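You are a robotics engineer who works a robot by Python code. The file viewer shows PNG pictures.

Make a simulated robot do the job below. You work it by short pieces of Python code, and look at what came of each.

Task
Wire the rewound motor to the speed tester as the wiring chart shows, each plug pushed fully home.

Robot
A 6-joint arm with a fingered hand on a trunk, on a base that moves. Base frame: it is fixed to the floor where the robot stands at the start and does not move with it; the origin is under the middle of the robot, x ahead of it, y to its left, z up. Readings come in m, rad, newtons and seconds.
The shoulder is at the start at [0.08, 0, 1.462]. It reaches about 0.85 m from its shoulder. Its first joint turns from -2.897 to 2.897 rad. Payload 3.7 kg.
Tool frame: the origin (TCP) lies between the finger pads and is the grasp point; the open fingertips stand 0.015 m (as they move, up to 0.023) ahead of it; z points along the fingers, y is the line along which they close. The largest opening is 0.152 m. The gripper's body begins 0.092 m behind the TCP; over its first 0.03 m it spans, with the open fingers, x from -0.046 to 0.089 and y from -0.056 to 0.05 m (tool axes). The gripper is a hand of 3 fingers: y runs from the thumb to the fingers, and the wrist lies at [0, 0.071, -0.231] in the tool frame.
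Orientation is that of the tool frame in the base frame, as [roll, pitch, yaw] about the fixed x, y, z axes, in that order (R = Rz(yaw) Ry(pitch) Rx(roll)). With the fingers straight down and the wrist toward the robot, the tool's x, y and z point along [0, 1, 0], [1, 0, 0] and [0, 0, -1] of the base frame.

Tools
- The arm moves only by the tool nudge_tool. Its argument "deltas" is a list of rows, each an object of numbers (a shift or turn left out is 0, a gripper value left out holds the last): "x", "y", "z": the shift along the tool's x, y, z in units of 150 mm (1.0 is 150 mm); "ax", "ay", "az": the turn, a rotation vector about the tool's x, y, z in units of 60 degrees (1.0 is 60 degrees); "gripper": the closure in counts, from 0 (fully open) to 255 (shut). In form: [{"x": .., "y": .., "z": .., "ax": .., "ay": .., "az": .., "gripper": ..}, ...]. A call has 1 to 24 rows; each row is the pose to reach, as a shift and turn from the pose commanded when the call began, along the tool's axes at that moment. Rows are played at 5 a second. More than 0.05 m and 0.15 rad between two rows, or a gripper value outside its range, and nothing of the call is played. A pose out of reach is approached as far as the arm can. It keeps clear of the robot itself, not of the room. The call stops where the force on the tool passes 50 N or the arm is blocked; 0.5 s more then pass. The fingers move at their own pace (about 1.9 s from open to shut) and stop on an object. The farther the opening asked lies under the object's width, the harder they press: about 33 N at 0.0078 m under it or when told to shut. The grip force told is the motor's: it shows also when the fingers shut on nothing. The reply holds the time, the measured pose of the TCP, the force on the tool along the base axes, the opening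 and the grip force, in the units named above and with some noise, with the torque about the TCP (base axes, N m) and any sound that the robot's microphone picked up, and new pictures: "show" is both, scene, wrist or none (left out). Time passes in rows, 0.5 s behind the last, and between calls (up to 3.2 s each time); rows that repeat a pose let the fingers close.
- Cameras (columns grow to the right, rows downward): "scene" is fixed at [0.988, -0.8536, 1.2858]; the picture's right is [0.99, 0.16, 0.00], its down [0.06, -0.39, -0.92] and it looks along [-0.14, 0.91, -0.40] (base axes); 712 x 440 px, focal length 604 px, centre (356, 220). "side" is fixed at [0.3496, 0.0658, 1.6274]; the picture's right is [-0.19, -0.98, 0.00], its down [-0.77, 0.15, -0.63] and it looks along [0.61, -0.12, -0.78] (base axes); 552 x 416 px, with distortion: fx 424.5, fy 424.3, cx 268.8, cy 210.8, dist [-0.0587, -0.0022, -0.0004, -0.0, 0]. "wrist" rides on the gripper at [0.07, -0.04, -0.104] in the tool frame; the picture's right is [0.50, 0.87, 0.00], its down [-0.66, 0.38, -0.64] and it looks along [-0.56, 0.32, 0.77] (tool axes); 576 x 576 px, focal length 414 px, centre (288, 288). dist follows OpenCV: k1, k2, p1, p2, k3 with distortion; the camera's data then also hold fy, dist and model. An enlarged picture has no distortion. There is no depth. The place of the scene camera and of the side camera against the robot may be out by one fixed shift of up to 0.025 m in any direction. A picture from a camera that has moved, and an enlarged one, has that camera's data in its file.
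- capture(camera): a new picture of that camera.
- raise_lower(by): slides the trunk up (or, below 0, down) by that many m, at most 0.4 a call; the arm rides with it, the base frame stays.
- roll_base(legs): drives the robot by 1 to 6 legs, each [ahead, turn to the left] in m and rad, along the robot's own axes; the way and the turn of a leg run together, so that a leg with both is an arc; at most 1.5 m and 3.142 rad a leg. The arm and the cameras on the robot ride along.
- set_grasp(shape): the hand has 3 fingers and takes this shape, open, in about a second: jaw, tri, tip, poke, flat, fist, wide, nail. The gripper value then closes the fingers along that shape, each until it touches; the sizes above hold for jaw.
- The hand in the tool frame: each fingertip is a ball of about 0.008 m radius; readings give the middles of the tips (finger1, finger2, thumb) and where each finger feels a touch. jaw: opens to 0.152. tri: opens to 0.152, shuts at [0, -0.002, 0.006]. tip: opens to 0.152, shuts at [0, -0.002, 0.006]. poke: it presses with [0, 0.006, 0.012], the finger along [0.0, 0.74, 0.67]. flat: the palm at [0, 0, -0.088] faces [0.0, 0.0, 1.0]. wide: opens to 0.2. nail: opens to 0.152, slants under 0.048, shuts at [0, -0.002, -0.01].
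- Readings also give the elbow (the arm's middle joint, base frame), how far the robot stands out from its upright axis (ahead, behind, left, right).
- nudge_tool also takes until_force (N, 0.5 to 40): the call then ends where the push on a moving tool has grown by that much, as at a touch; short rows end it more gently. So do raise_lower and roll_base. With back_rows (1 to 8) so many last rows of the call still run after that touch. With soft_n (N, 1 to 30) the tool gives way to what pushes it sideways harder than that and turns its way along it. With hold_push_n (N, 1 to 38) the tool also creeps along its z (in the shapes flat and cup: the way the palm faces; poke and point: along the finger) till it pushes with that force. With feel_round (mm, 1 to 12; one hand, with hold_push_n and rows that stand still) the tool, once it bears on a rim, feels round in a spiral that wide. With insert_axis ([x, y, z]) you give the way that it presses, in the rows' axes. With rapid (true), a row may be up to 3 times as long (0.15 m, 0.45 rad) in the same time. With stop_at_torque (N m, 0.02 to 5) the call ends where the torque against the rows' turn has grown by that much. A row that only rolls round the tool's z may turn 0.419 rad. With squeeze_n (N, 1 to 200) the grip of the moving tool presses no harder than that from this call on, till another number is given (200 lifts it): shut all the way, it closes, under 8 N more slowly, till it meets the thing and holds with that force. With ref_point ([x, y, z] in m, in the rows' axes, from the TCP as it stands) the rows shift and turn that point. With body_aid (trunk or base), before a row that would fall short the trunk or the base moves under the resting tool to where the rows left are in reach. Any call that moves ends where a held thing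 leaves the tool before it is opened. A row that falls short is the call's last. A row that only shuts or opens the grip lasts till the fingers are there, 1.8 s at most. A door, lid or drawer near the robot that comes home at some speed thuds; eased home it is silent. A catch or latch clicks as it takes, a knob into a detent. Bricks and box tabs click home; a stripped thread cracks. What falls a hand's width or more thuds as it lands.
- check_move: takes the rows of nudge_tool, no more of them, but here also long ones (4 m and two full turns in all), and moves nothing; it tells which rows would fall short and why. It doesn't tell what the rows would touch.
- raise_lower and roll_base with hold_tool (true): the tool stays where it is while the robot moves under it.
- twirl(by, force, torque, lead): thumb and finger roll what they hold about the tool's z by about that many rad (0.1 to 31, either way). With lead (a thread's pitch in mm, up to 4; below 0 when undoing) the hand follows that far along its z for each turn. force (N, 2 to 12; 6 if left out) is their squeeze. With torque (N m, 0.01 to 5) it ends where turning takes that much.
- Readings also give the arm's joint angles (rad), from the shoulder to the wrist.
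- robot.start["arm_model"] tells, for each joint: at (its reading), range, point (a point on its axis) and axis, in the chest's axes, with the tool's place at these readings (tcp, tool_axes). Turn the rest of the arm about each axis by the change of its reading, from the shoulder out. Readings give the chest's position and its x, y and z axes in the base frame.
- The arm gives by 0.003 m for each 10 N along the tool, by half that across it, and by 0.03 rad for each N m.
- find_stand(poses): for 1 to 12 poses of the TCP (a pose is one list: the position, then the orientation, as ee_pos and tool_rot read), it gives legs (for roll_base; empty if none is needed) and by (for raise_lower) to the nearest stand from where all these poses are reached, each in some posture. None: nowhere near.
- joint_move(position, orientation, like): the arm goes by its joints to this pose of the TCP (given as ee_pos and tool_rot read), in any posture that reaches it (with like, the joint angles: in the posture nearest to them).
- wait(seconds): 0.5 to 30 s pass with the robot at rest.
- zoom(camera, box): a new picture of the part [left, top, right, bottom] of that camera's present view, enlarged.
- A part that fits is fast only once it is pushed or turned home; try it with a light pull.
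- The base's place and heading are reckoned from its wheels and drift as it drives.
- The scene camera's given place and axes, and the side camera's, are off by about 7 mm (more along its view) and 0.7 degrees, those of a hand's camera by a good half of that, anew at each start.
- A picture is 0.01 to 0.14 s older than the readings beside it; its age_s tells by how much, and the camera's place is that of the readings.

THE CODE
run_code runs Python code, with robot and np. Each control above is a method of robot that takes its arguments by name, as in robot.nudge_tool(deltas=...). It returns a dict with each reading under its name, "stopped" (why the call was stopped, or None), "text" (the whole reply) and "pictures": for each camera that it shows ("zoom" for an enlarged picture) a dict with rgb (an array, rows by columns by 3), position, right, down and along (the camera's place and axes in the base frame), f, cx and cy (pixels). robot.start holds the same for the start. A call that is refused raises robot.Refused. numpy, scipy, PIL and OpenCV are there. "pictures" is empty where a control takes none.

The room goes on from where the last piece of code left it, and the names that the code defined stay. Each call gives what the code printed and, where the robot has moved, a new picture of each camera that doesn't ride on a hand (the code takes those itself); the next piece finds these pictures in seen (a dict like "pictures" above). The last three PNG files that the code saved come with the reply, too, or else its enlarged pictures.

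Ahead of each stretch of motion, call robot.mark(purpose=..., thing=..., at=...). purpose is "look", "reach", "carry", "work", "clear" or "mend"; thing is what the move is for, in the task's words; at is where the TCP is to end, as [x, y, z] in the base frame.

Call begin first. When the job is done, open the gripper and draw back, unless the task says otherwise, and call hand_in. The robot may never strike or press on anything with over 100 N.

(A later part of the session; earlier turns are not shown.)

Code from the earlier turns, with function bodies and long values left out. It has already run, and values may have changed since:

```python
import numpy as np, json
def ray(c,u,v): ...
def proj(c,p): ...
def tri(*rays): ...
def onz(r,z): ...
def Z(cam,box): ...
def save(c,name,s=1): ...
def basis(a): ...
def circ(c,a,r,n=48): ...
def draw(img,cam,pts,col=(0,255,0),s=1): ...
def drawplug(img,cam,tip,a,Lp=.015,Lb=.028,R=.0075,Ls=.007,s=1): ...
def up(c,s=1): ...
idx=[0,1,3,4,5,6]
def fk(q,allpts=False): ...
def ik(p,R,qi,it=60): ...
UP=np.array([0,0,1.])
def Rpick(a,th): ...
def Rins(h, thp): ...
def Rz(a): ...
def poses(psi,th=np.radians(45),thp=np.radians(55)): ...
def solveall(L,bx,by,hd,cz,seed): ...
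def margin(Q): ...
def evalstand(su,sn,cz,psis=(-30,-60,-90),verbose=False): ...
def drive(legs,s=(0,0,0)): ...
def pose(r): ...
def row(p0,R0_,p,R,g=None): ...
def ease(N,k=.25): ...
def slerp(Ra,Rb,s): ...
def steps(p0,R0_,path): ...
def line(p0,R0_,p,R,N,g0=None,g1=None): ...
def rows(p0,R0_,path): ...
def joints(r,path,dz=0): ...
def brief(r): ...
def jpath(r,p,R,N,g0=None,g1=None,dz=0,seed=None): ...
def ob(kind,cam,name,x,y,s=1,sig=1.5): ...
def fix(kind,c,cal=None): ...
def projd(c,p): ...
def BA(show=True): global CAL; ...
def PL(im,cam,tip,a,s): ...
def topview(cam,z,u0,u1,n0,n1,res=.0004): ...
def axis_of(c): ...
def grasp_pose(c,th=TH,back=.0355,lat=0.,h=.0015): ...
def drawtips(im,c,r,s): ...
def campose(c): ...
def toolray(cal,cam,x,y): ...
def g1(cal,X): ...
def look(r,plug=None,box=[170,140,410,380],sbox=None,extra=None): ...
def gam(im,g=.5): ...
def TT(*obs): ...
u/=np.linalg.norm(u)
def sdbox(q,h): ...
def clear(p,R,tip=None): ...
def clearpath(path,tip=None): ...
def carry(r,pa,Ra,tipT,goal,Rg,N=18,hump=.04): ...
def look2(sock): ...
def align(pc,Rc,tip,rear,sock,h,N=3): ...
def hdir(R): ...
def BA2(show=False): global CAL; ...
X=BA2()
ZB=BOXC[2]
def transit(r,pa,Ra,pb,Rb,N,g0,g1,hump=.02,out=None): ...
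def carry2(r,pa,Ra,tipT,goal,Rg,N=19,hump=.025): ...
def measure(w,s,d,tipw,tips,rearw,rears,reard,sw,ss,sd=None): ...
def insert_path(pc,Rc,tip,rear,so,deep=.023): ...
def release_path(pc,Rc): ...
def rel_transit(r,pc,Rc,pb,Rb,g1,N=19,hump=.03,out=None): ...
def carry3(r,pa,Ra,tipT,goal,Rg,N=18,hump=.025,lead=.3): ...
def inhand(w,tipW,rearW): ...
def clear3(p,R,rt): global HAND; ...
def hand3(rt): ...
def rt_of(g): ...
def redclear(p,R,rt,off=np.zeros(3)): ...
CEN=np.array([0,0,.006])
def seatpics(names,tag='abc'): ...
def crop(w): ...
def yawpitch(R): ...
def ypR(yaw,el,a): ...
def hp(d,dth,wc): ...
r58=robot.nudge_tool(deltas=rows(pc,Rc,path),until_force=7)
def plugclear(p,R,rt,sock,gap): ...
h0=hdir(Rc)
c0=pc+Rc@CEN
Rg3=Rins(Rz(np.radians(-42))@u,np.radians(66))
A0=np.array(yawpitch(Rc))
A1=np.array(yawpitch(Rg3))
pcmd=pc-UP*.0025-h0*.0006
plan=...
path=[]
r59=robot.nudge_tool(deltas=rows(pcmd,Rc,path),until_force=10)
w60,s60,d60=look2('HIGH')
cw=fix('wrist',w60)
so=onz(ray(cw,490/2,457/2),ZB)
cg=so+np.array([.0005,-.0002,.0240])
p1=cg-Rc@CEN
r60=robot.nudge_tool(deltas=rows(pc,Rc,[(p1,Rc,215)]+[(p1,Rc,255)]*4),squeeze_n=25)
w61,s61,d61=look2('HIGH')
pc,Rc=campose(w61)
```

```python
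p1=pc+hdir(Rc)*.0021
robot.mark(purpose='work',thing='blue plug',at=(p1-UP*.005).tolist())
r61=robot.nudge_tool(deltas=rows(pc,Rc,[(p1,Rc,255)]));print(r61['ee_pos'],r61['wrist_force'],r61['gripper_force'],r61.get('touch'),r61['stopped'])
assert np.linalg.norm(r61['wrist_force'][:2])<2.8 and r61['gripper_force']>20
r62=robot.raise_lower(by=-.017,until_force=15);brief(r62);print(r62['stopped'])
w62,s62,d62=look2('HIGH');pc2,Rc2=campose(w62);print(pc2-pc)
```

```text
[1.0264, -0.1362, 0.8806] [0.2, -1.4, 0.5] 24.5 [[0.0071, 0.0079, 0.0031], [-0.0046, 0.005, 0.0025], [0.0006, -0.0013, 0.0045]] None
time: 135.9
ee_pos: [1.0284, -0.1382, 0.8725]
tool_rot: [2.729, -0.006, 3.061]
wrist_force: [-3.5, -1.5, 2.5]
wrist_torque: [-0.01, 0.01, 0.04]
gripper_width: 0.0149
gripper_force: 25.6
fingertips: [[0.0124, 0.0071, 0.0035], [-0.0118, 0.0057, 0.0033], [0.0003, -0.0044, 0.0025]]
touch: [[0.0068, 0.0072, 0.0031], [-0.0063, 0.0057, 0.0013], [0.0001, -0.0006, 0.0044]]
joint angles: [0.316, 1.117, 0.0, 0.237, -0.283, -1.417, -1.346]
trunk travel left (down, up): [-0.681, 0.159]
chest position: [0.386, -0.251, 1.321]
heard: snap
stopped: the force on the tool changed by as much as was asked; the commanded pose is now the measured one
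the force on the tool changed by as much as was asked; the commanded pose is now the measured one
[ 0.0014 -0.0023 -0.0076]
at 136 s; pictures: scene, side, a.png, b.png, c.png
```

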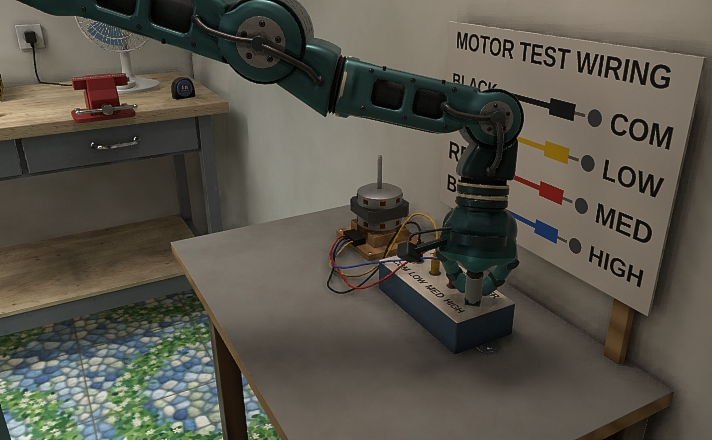

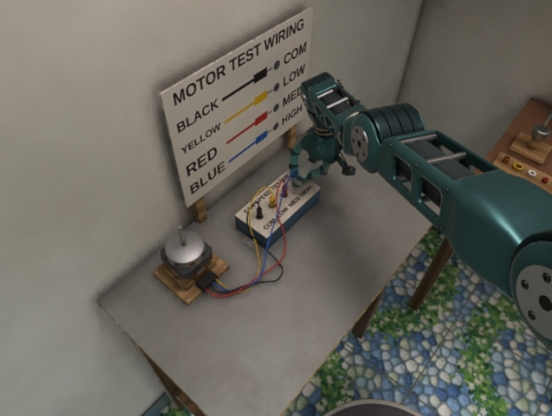

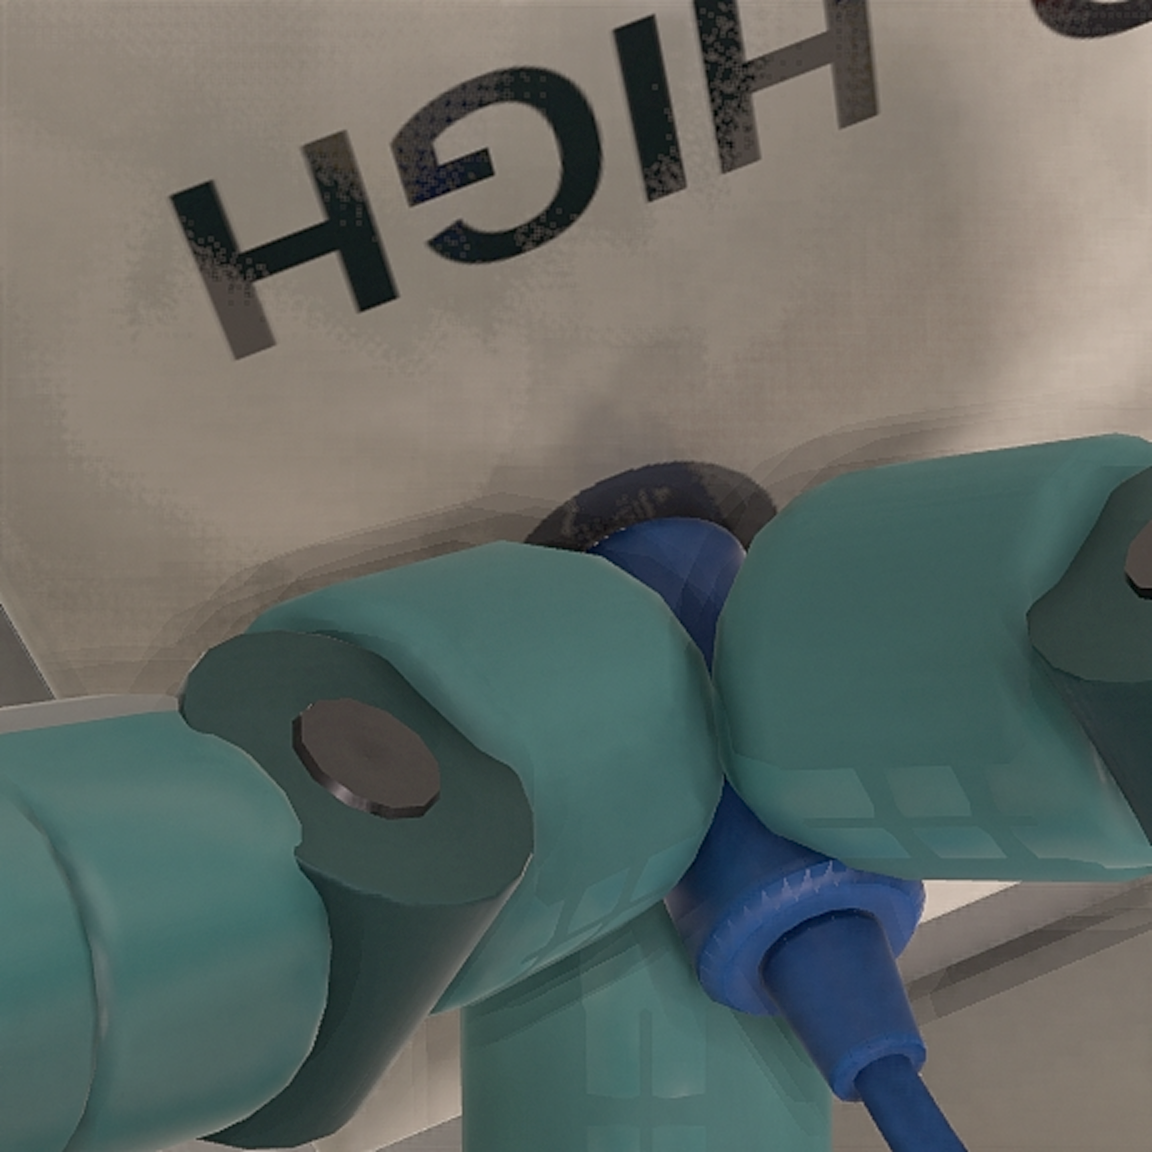

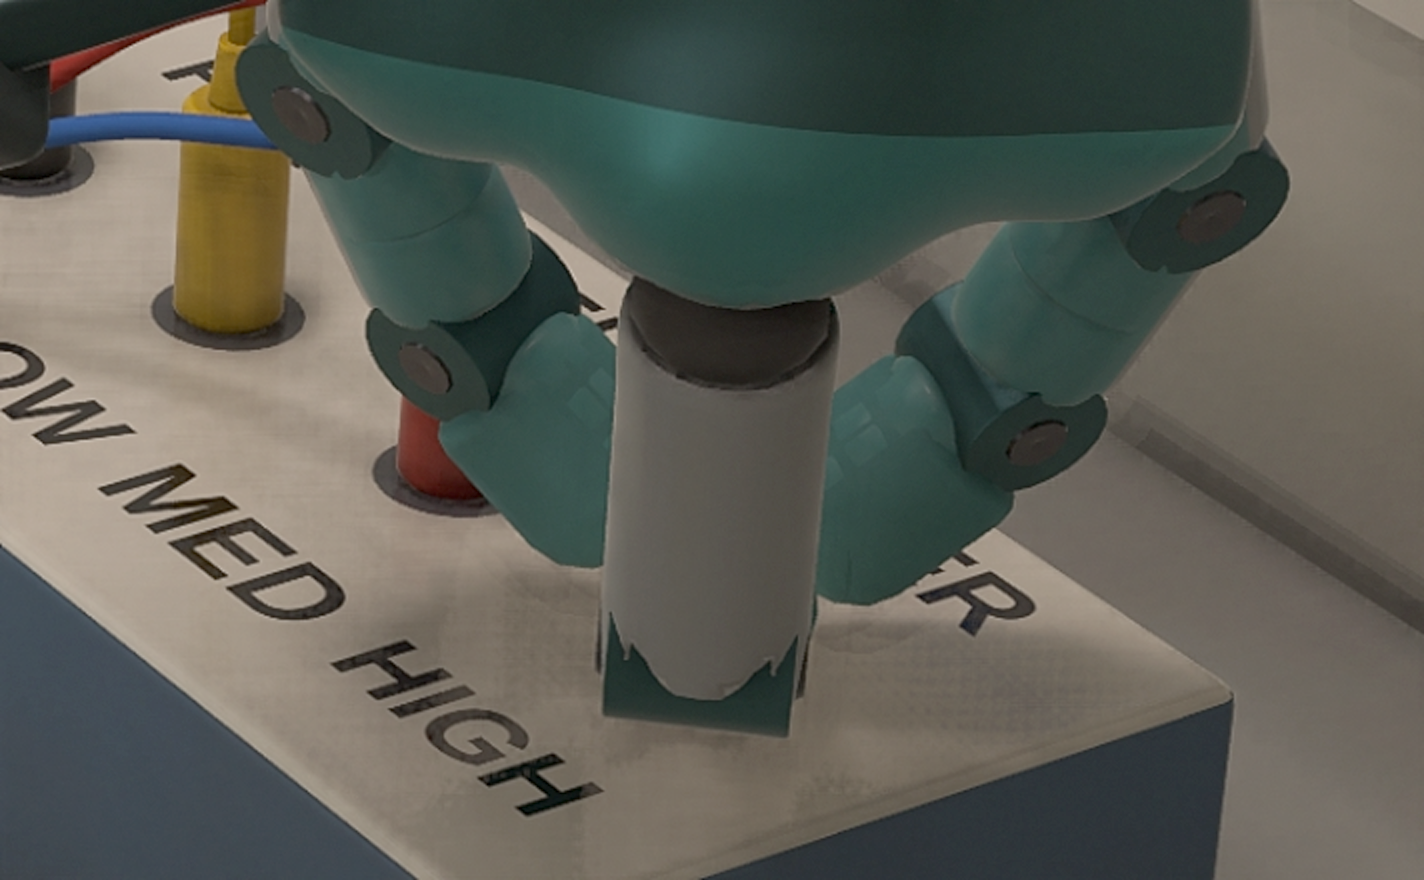

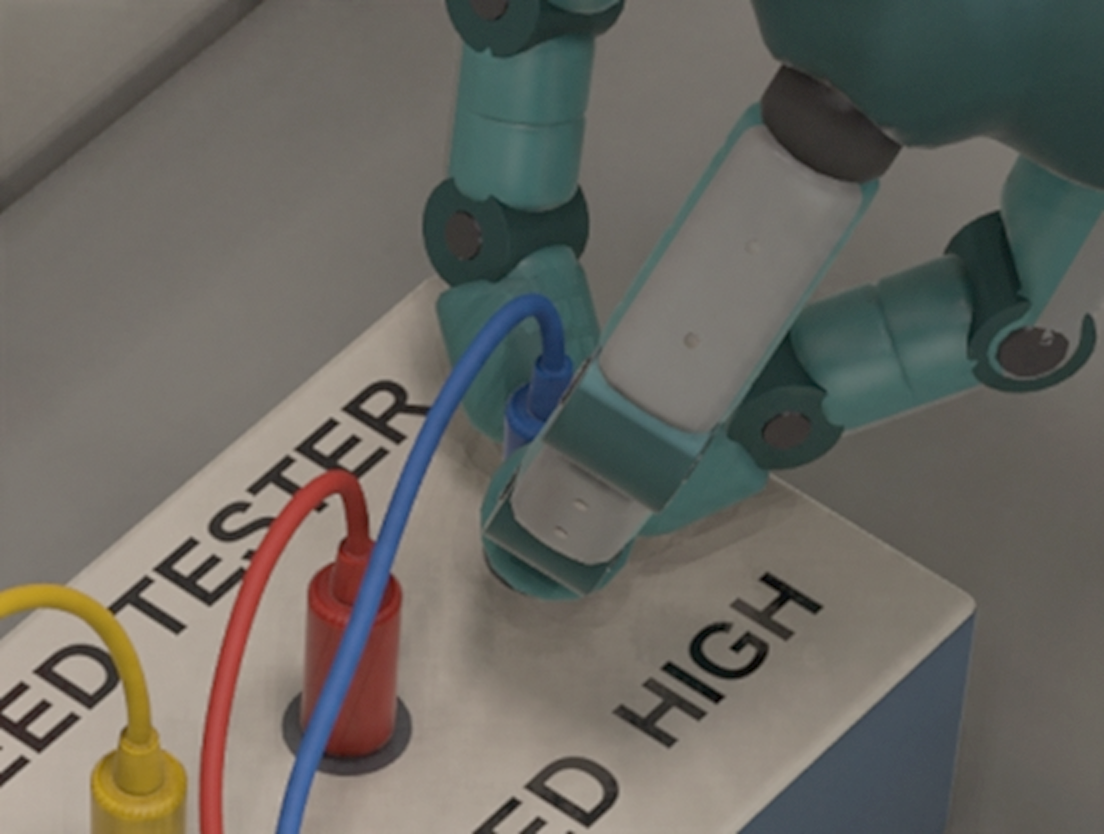

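```python
hh=hdir(Rc2);pr=pc2+np.array([-.0013,0,0])
rel=[(pr+hh*b+UP*z,Rc2,g) for b,z,g in[(0,.0006,227),(0,.0035,216),(.002,.009,207),(.008,.016,205),(.018,.026,205),(.030,.038,200)]]
p0=rel[-1][0];pe=np.array([.90,-.27,1.02]);c1=p0+hh*.035+UP*.04;c2=pe+(p0-pe)*[.3,.2,.1];N=11
ret=[]
for i in range(1,N+1):
    s=np.sin(np.pi/2*i/N);ret.append(((1-s)**3*p0+3*s*(1-s)**2*c1+3*s*s*(1-s)*c2+s**3*pe,Rc2,max(0,200-i*24)))
path=rel+ret;STAND=['COM','LOW','MED']
for x in path[:10]:
    cl=clear3(x[0],x[1],rt_of(x[2]));print(x[2],plugclear(x[0],x[1],rt_of(x[2]),X['HIGH'],0),cl['box'],cl['MED'],cl['cable'],cl['chart'])
print(steps(pc2,Rc2,path),np.round(joints(r62,path)[::4],2));ck=robot.check_move(deltas=rows(pc2,Rc2,path))['text'];print(ck[:300])
```

```text
227 (-0.0023, 'f1') (-0.0006, 'thnail') (0.0108, 'f1') 0.01 (0.0669, 'f2')
216 (0.0012, 'f1') (0.0008, 'thnail') (0.0092, 'f1') 0.0085 (0.0652, 'f2')
207 (0.0037, 'f1') (0.0051, 'thnail') (0.0103, 'f1') 0.0079 (0.0652, 'f2')
205 (0.0065, 'f1') (0.0118, 'th') (0.0169, 'f1') 0.0126 (0.0688, 'f2')
205 (0.0113, 'f1') (0.0218, 'thnail') (0.029, 'f1') 0.0124 (0.0754, 'f2')
200 (0.02, 'f1nail') (0.0333, 'thnail') (0.0434, 'f1') 0.0214 (0.0826, 'f2')
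176 (0.0386, 'f2nail') (0.0516, 'thnail') (0.0616, 'f1nail') 0.0397 (0.0928, 'f2')
152 (0.0586, 'f2nail') (0.0766, 'thnail') (0.0853, 'f1nail') 0.0597 (0.106, 'f2')
128 (0.08, 'f2nail') (0.1037, 'thnail') (0.1118, 'f2nail') 0.0788 (0.1221, 'f2')
104 (0.1008, 'f2nail') (0.1249, 'f2nail') (0.1289, 'f2nail') 0.0982 (0.1387, 'f2')
(np.float64(0.02945923061591634), 0.0) [[ 0.32  1.05  0.38 -0.28 -1.49 -1.37  0.  ]
 [ 0.35  0.98  0.64 -0.28 -1.66 -1.45  0.  ]
 [ 0.45  0.84  1.19 -0.32 -2.01 -1.68  0.01]
 [ 0.55  0.75  1.63 -0.4  -2.01 -1.91  0.12]
 [ 0.57  0.74  1.74 -0.43 -2.01 -1.99  0.15]]
would fall short: row 9, 10, 11, 12, 13, 14, 15, 16, 17 (row 9: joint 5 at its end (1 is at the shoulder); short by 0.003 m and 0.0 rad; the last pose is in reach with the trunk moved by 0.15 m; with body_aid the robot looks for a place from which the rows are in reach)
fingertips at the last pose,
at 136 s; pictures: scene, side
```

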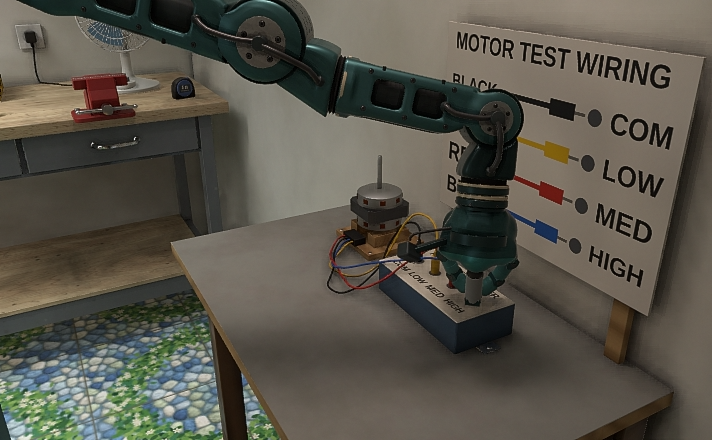

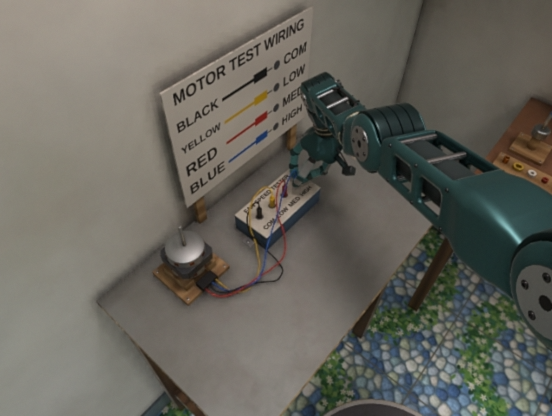

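```python
robot.mark(purpose='clear',thing='blue plug',at=rel[-1][0].tolist())
r63=robot.nudge_tool(deltas=rows(pc2,Rc2,rel));brief(r63);print(r63['stopped'])
SP=seatpics(['LOW','MED','HIGH'])
C=np.array(r63['chest axes']).T;cp=np.array(r63['chest position']);qa=np.array(r63['joint angles'])[idx]
for dq in([-.15,-.05,.35,0,0,0],[-.18,-.1,.45,0,-.1,0],[-.15,-.2,.55,0,-.15,0]):
    f_,F=fk(qa+dq);print(np.round(qa+dq,2),C@f_+cp,(C@F)[:,2])
```

```text
time: 137.5
ee_pos: [1.0228, -0.1666, 0.9098]
tool_rot: [2.729, -0.005, 3.06]
wrist_force: [0.7, -0.2, -0.8]
wrist_torque: [0.01, -0.01, -0.01]
gripper_width: 0.0336
gripper_force: 0.0
fingertips: [[0.0225, 0.0132, 0.0059], [-0.0224, 0.0124, 0.0064], [0.0003, -0.0239, 0.0056]]
joint angles: [0.367, 0.955, 0.0, 0.738, -0.286, -1.73, -1.487]
joints allow a turn about the tool's z of: [0.175, -1.571]
trunk travel left (down, up): [-0.681, 0.159]
chest position: [0.3862, -0.2515, 1.3199]
None
[ 0.22  0.9   1.09 -0.29 -1.73 -1.49] [ 1.0586 -0.0747  0.9837] [ 0.2306  0.4513 -0.8621]
[ 0.19  0.86  1.19 -0.29 -1.83 -1.49] [ 1.0309 -0.0609  0.9793] [ 0.1874  0.4544 -0.8709]
[ 0.22  0.75  1.29 -0.29 -1.88 -1.49] [ 1.0039 -0.0834  0.9497] [ 0.1642  0.4437 -0.881 ]
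at 137 s; pictures: scene, side, b.png, c.png
```

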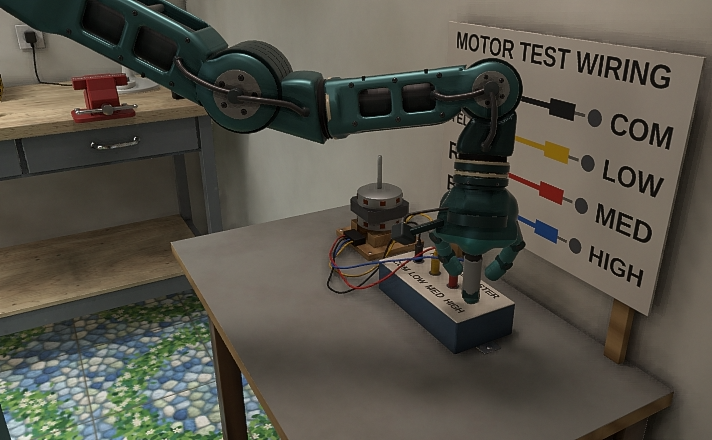

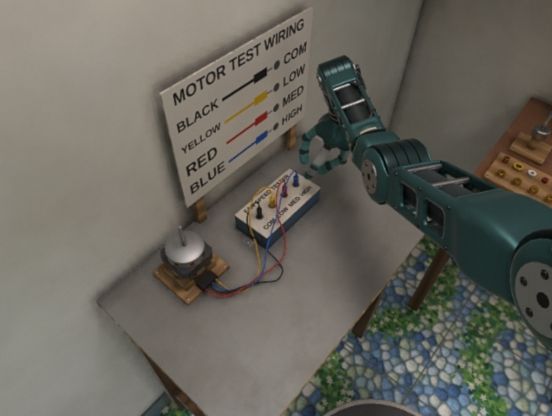

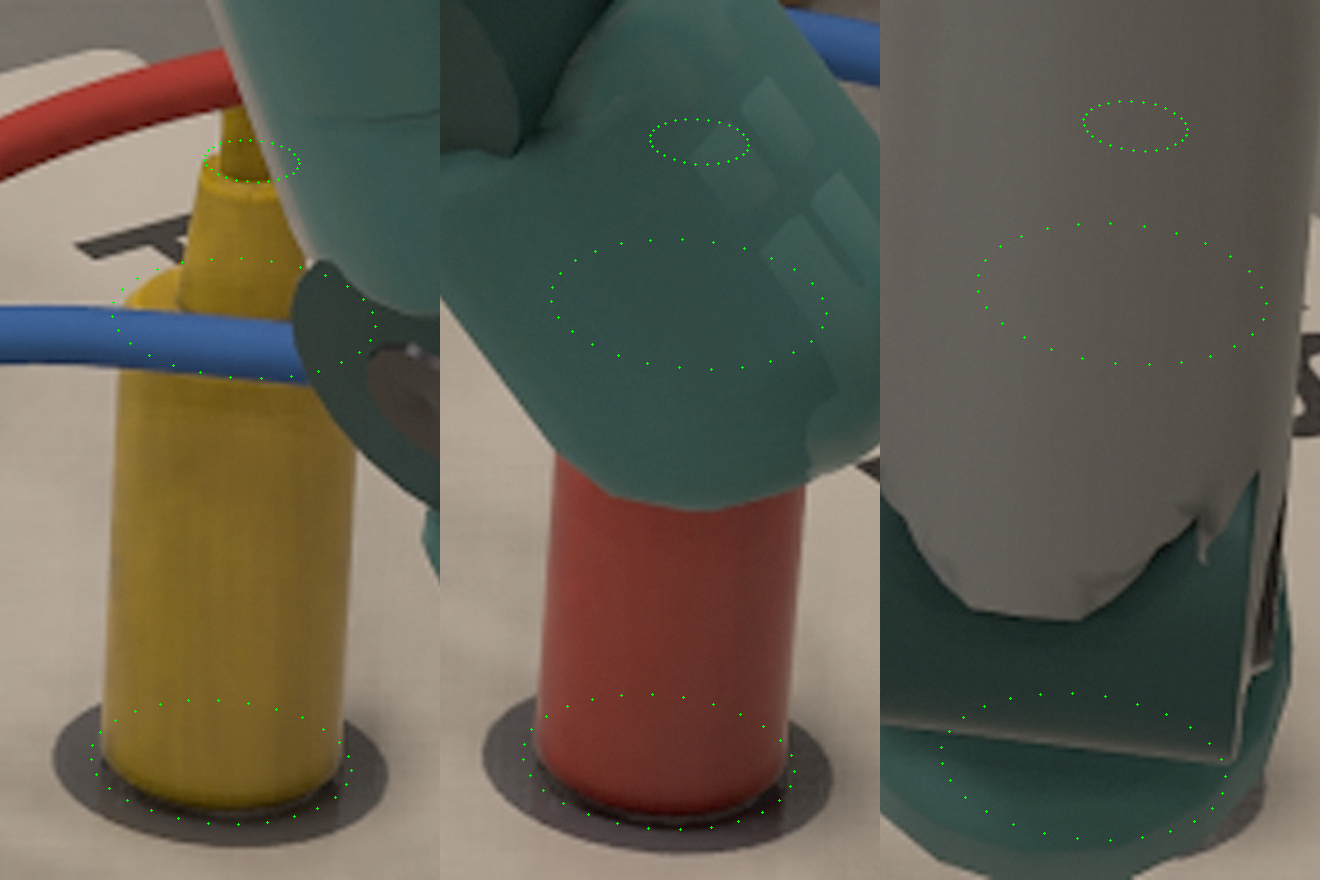

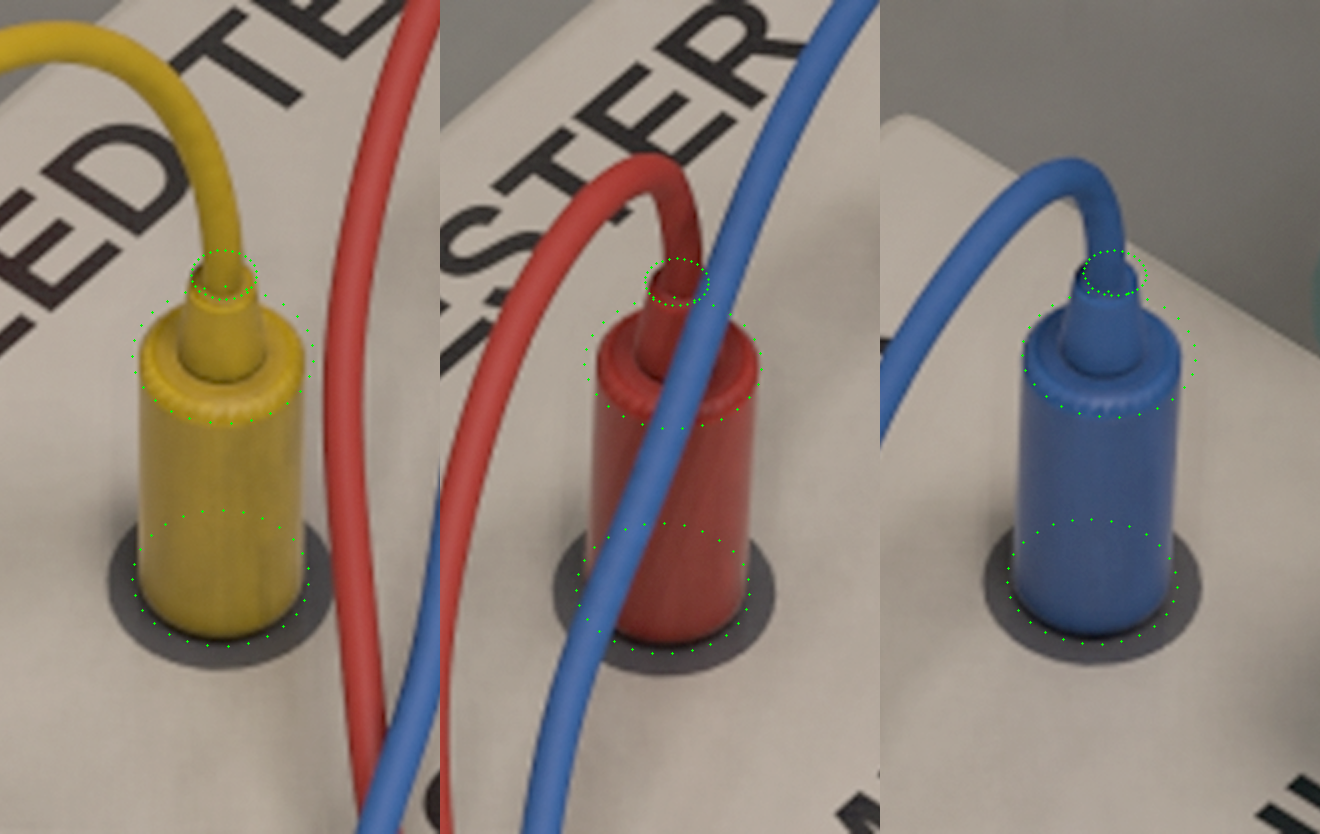

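```python
cw=robot.capture(camera='wrist')['pictures']['wrist'];pc,Rc=campose(cw)
f_,F=fk(qa+np.array([.2,-.08,.55,0,-.15,0]));pe,Re=C@f_+cp,C@F;print(pe)
path=jpath(r63,pe,Re,10);path=[(x[0],x[1],max(0,200-g)) for x,g in zip(path,[5,15,30,55,80,105,130,155,180,200])]
STAND=['COM','LOW','MED','HIGH'];cls=[clear3(x[0],x[1],rt_of(x[2])) for x in path]
for k in('box','chart','HIGH','MED'):print(k,[c[k][0] for c in cls])
print([c['cable'] for c in cls],steps(pc,Rc,path))
ck=robot.check_move(deltas=rows(pc,Rc,path))['text'];print(ck[:80])
assert ck.startswith('every row') and min(c[k][0] for c in cls for k in('box','chart','HIGH','MED'))>.008 and min(c['cable'] for c in cls)>.008
robot.mark(purpose='clear',thing='blue plug',at=pe.tolist())
r64=robot.nudge_tool(deltas=rows(pc,Rc,path));brief(r64);print(r64['stopped'])
SP=seatpics(['COM','LOW','MED','HIGH'])
dd=Z('side',[140,10,400,320]);save(gam(up(dd,2),.7),'a.png')
```

```text
[ 1.0574 -0.2847  1.0194]
box [0.0372, 0.0494, 0.0683, 0.0847, 0.0975, 0.1105, 0.1235, 0.1363, 0.1441, 0.1465]
chart [0.0828, 0.0843, 0.0835, 0.0812, 0.0802, 0.0806, 0.0824, 0.0854, 0.0868, 0.0855]
HIGH [0.0216, 0.0311, 0.0463, 0.0618, 0.0772, 0.0924, 0.1065, 0.1186, 0.1265, 0.1288]
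MED [0.0465, 0.0579, 0.0733, 0.0872, 0.1007, 0.1132, 0.1253, 0.1372, 0.1445, 0.1461]
[0.0226, 0.0295, 0.0431, 0.0572, 0.0717, 0.0856, 0.0984, 0.1103, 0.1181, 0.1202] (np.float64(0.020396597129894455), 0.04940388004070845)
every row is in reach
fingertips at the last pose, as now bent (base frame): [[1
time: 140.0
ee_pos: [1.0604, -0.2839, 1.0184]
tool_rot: [2.656, 0.314, 2.805]
wrist_force: [0.0, 0.0, 0.2]
wrist_torque: [-0.03, -0.03, -0.02]
gripper_width: 0.1133
gripper_force: 0.1
fingertips: [[0.0581, 0.0351, 0.0073], [-0.0585, 0.0344, 0.0077], [0.0009, -0.0684, 0.0059]]
joint angles: [0.567, 0.88, 0.0, 1.272, -0.278, -1.868, -1.48]
joints allow a turn about the tool's z of: [0.349, -1.571]
trunk travel left (down, up): [-0.681, 0.159]
chest position: [0.3864, -0.2512, 1.3199]
None
at 140 s; pictures: scene, side, b.png, c.png, a.png
```

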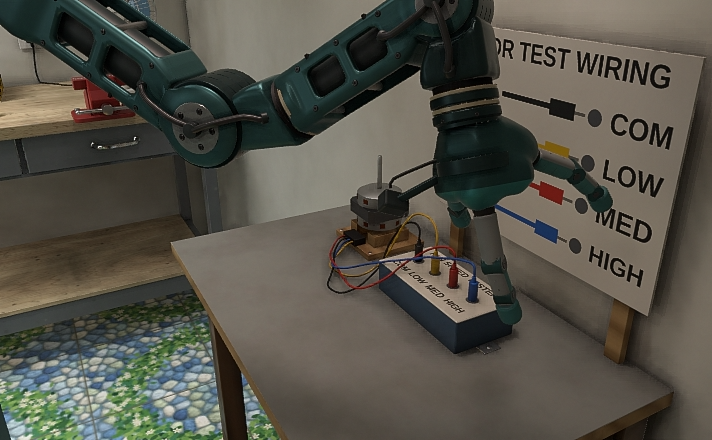

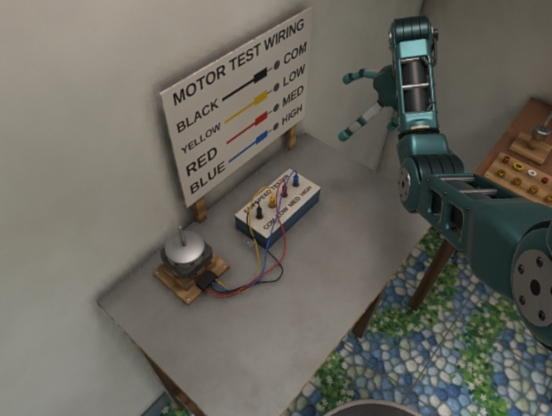

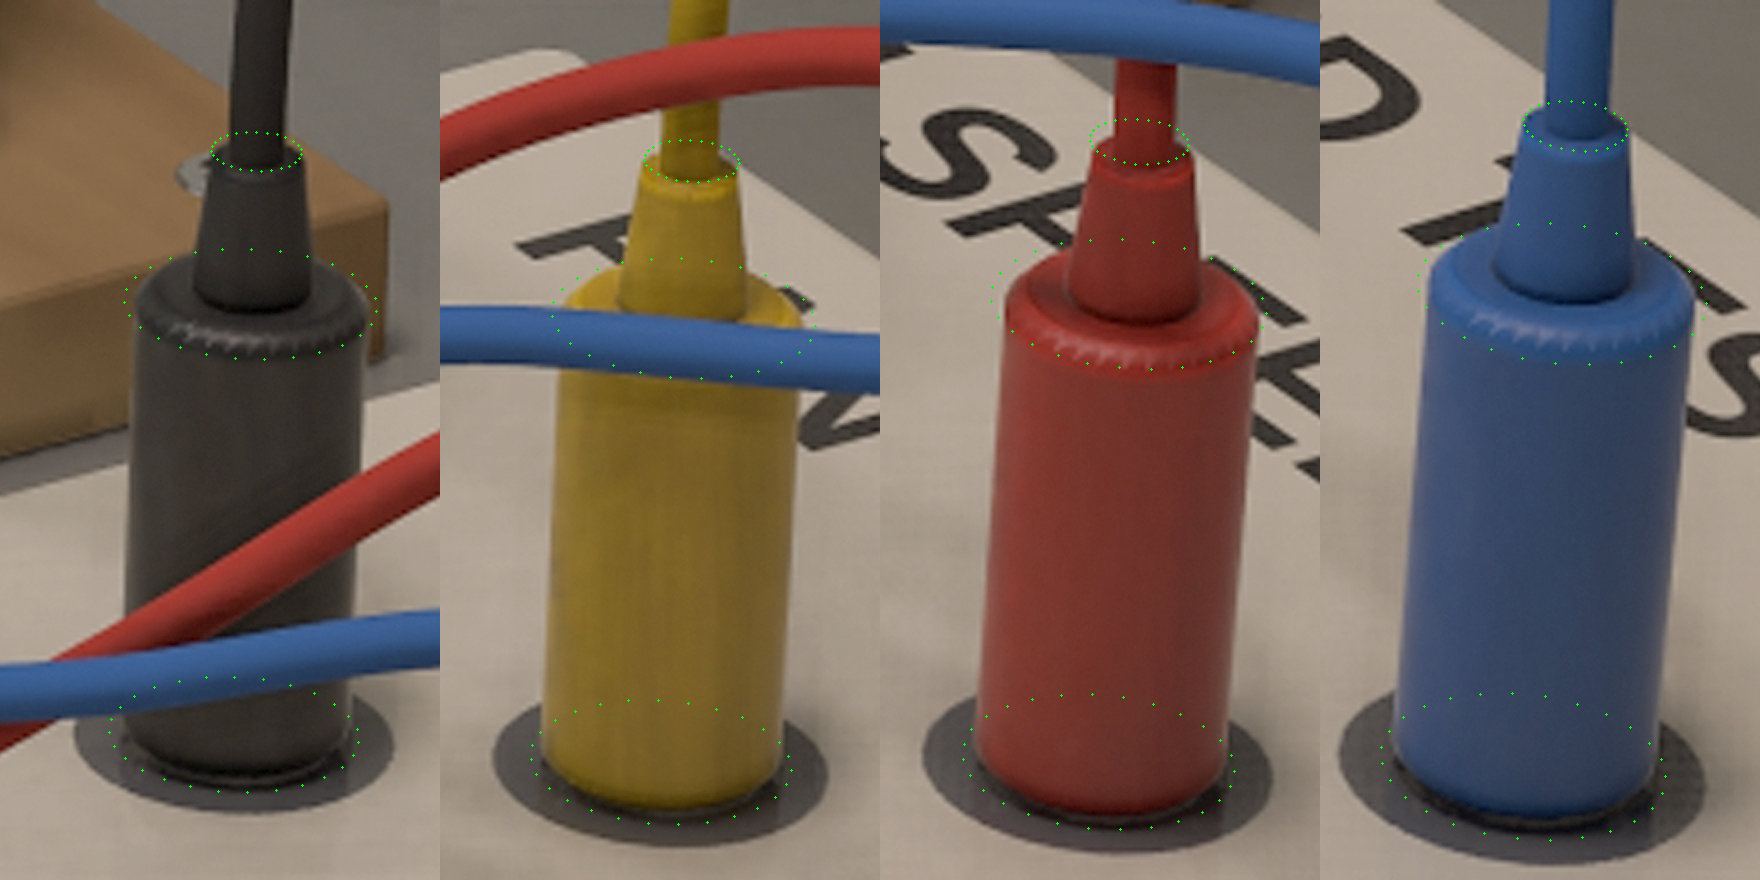

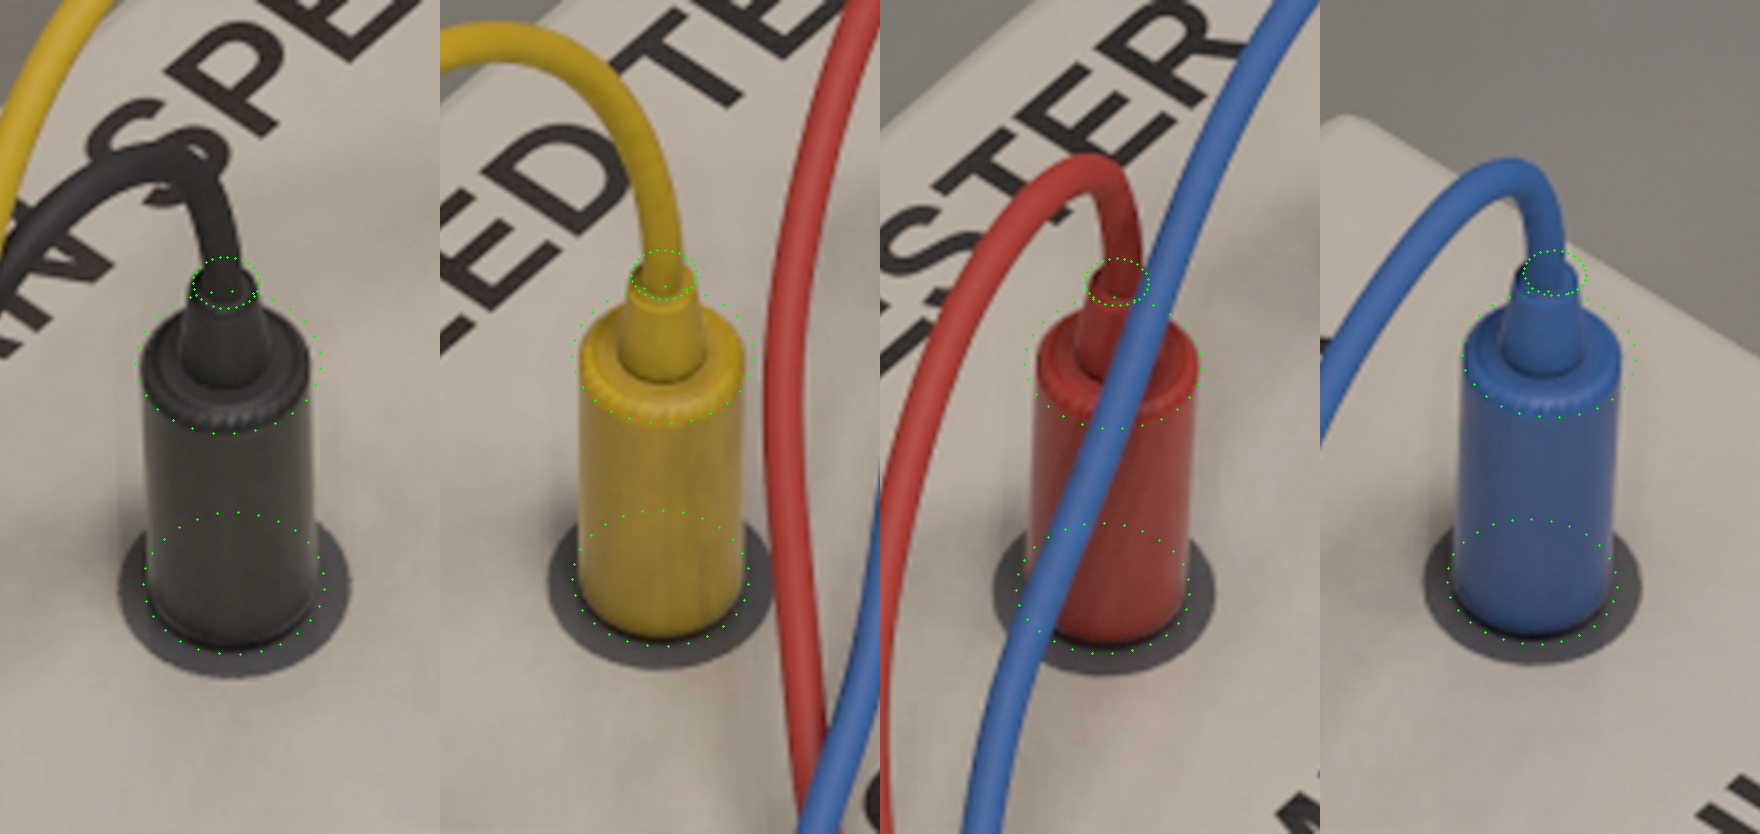

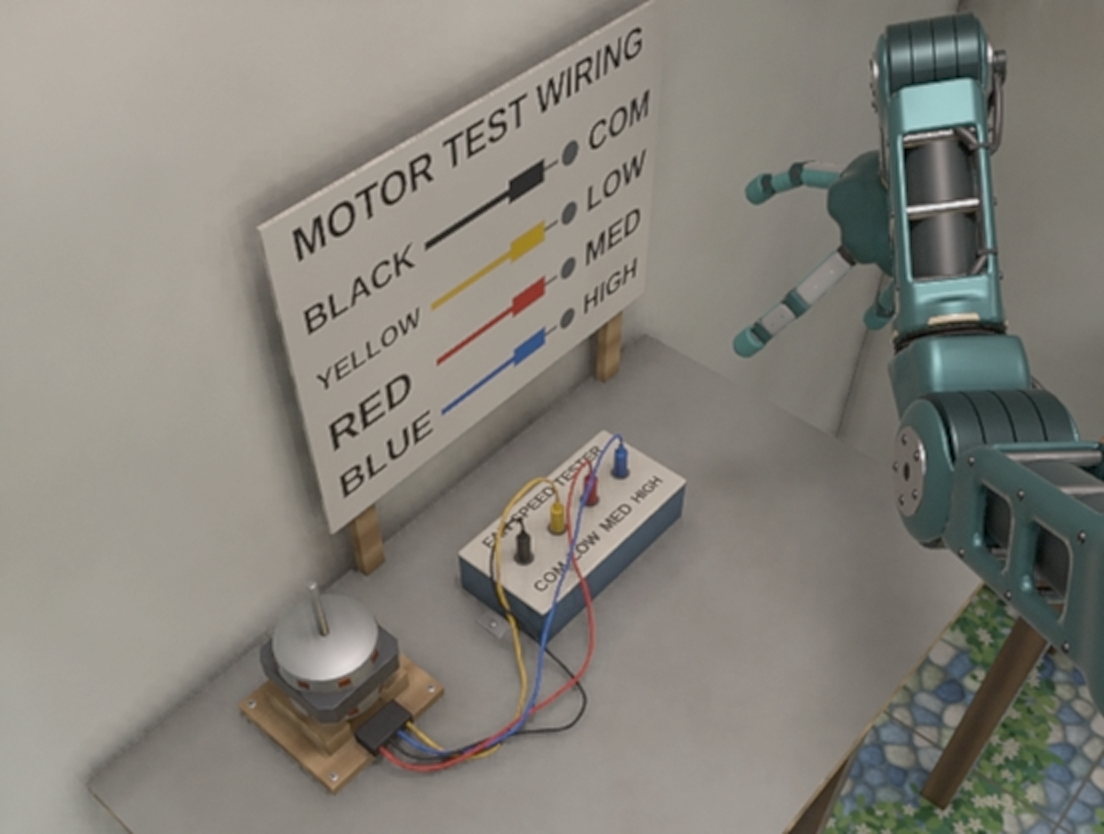

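Request:
hand_in()

```text
Handed in.
```

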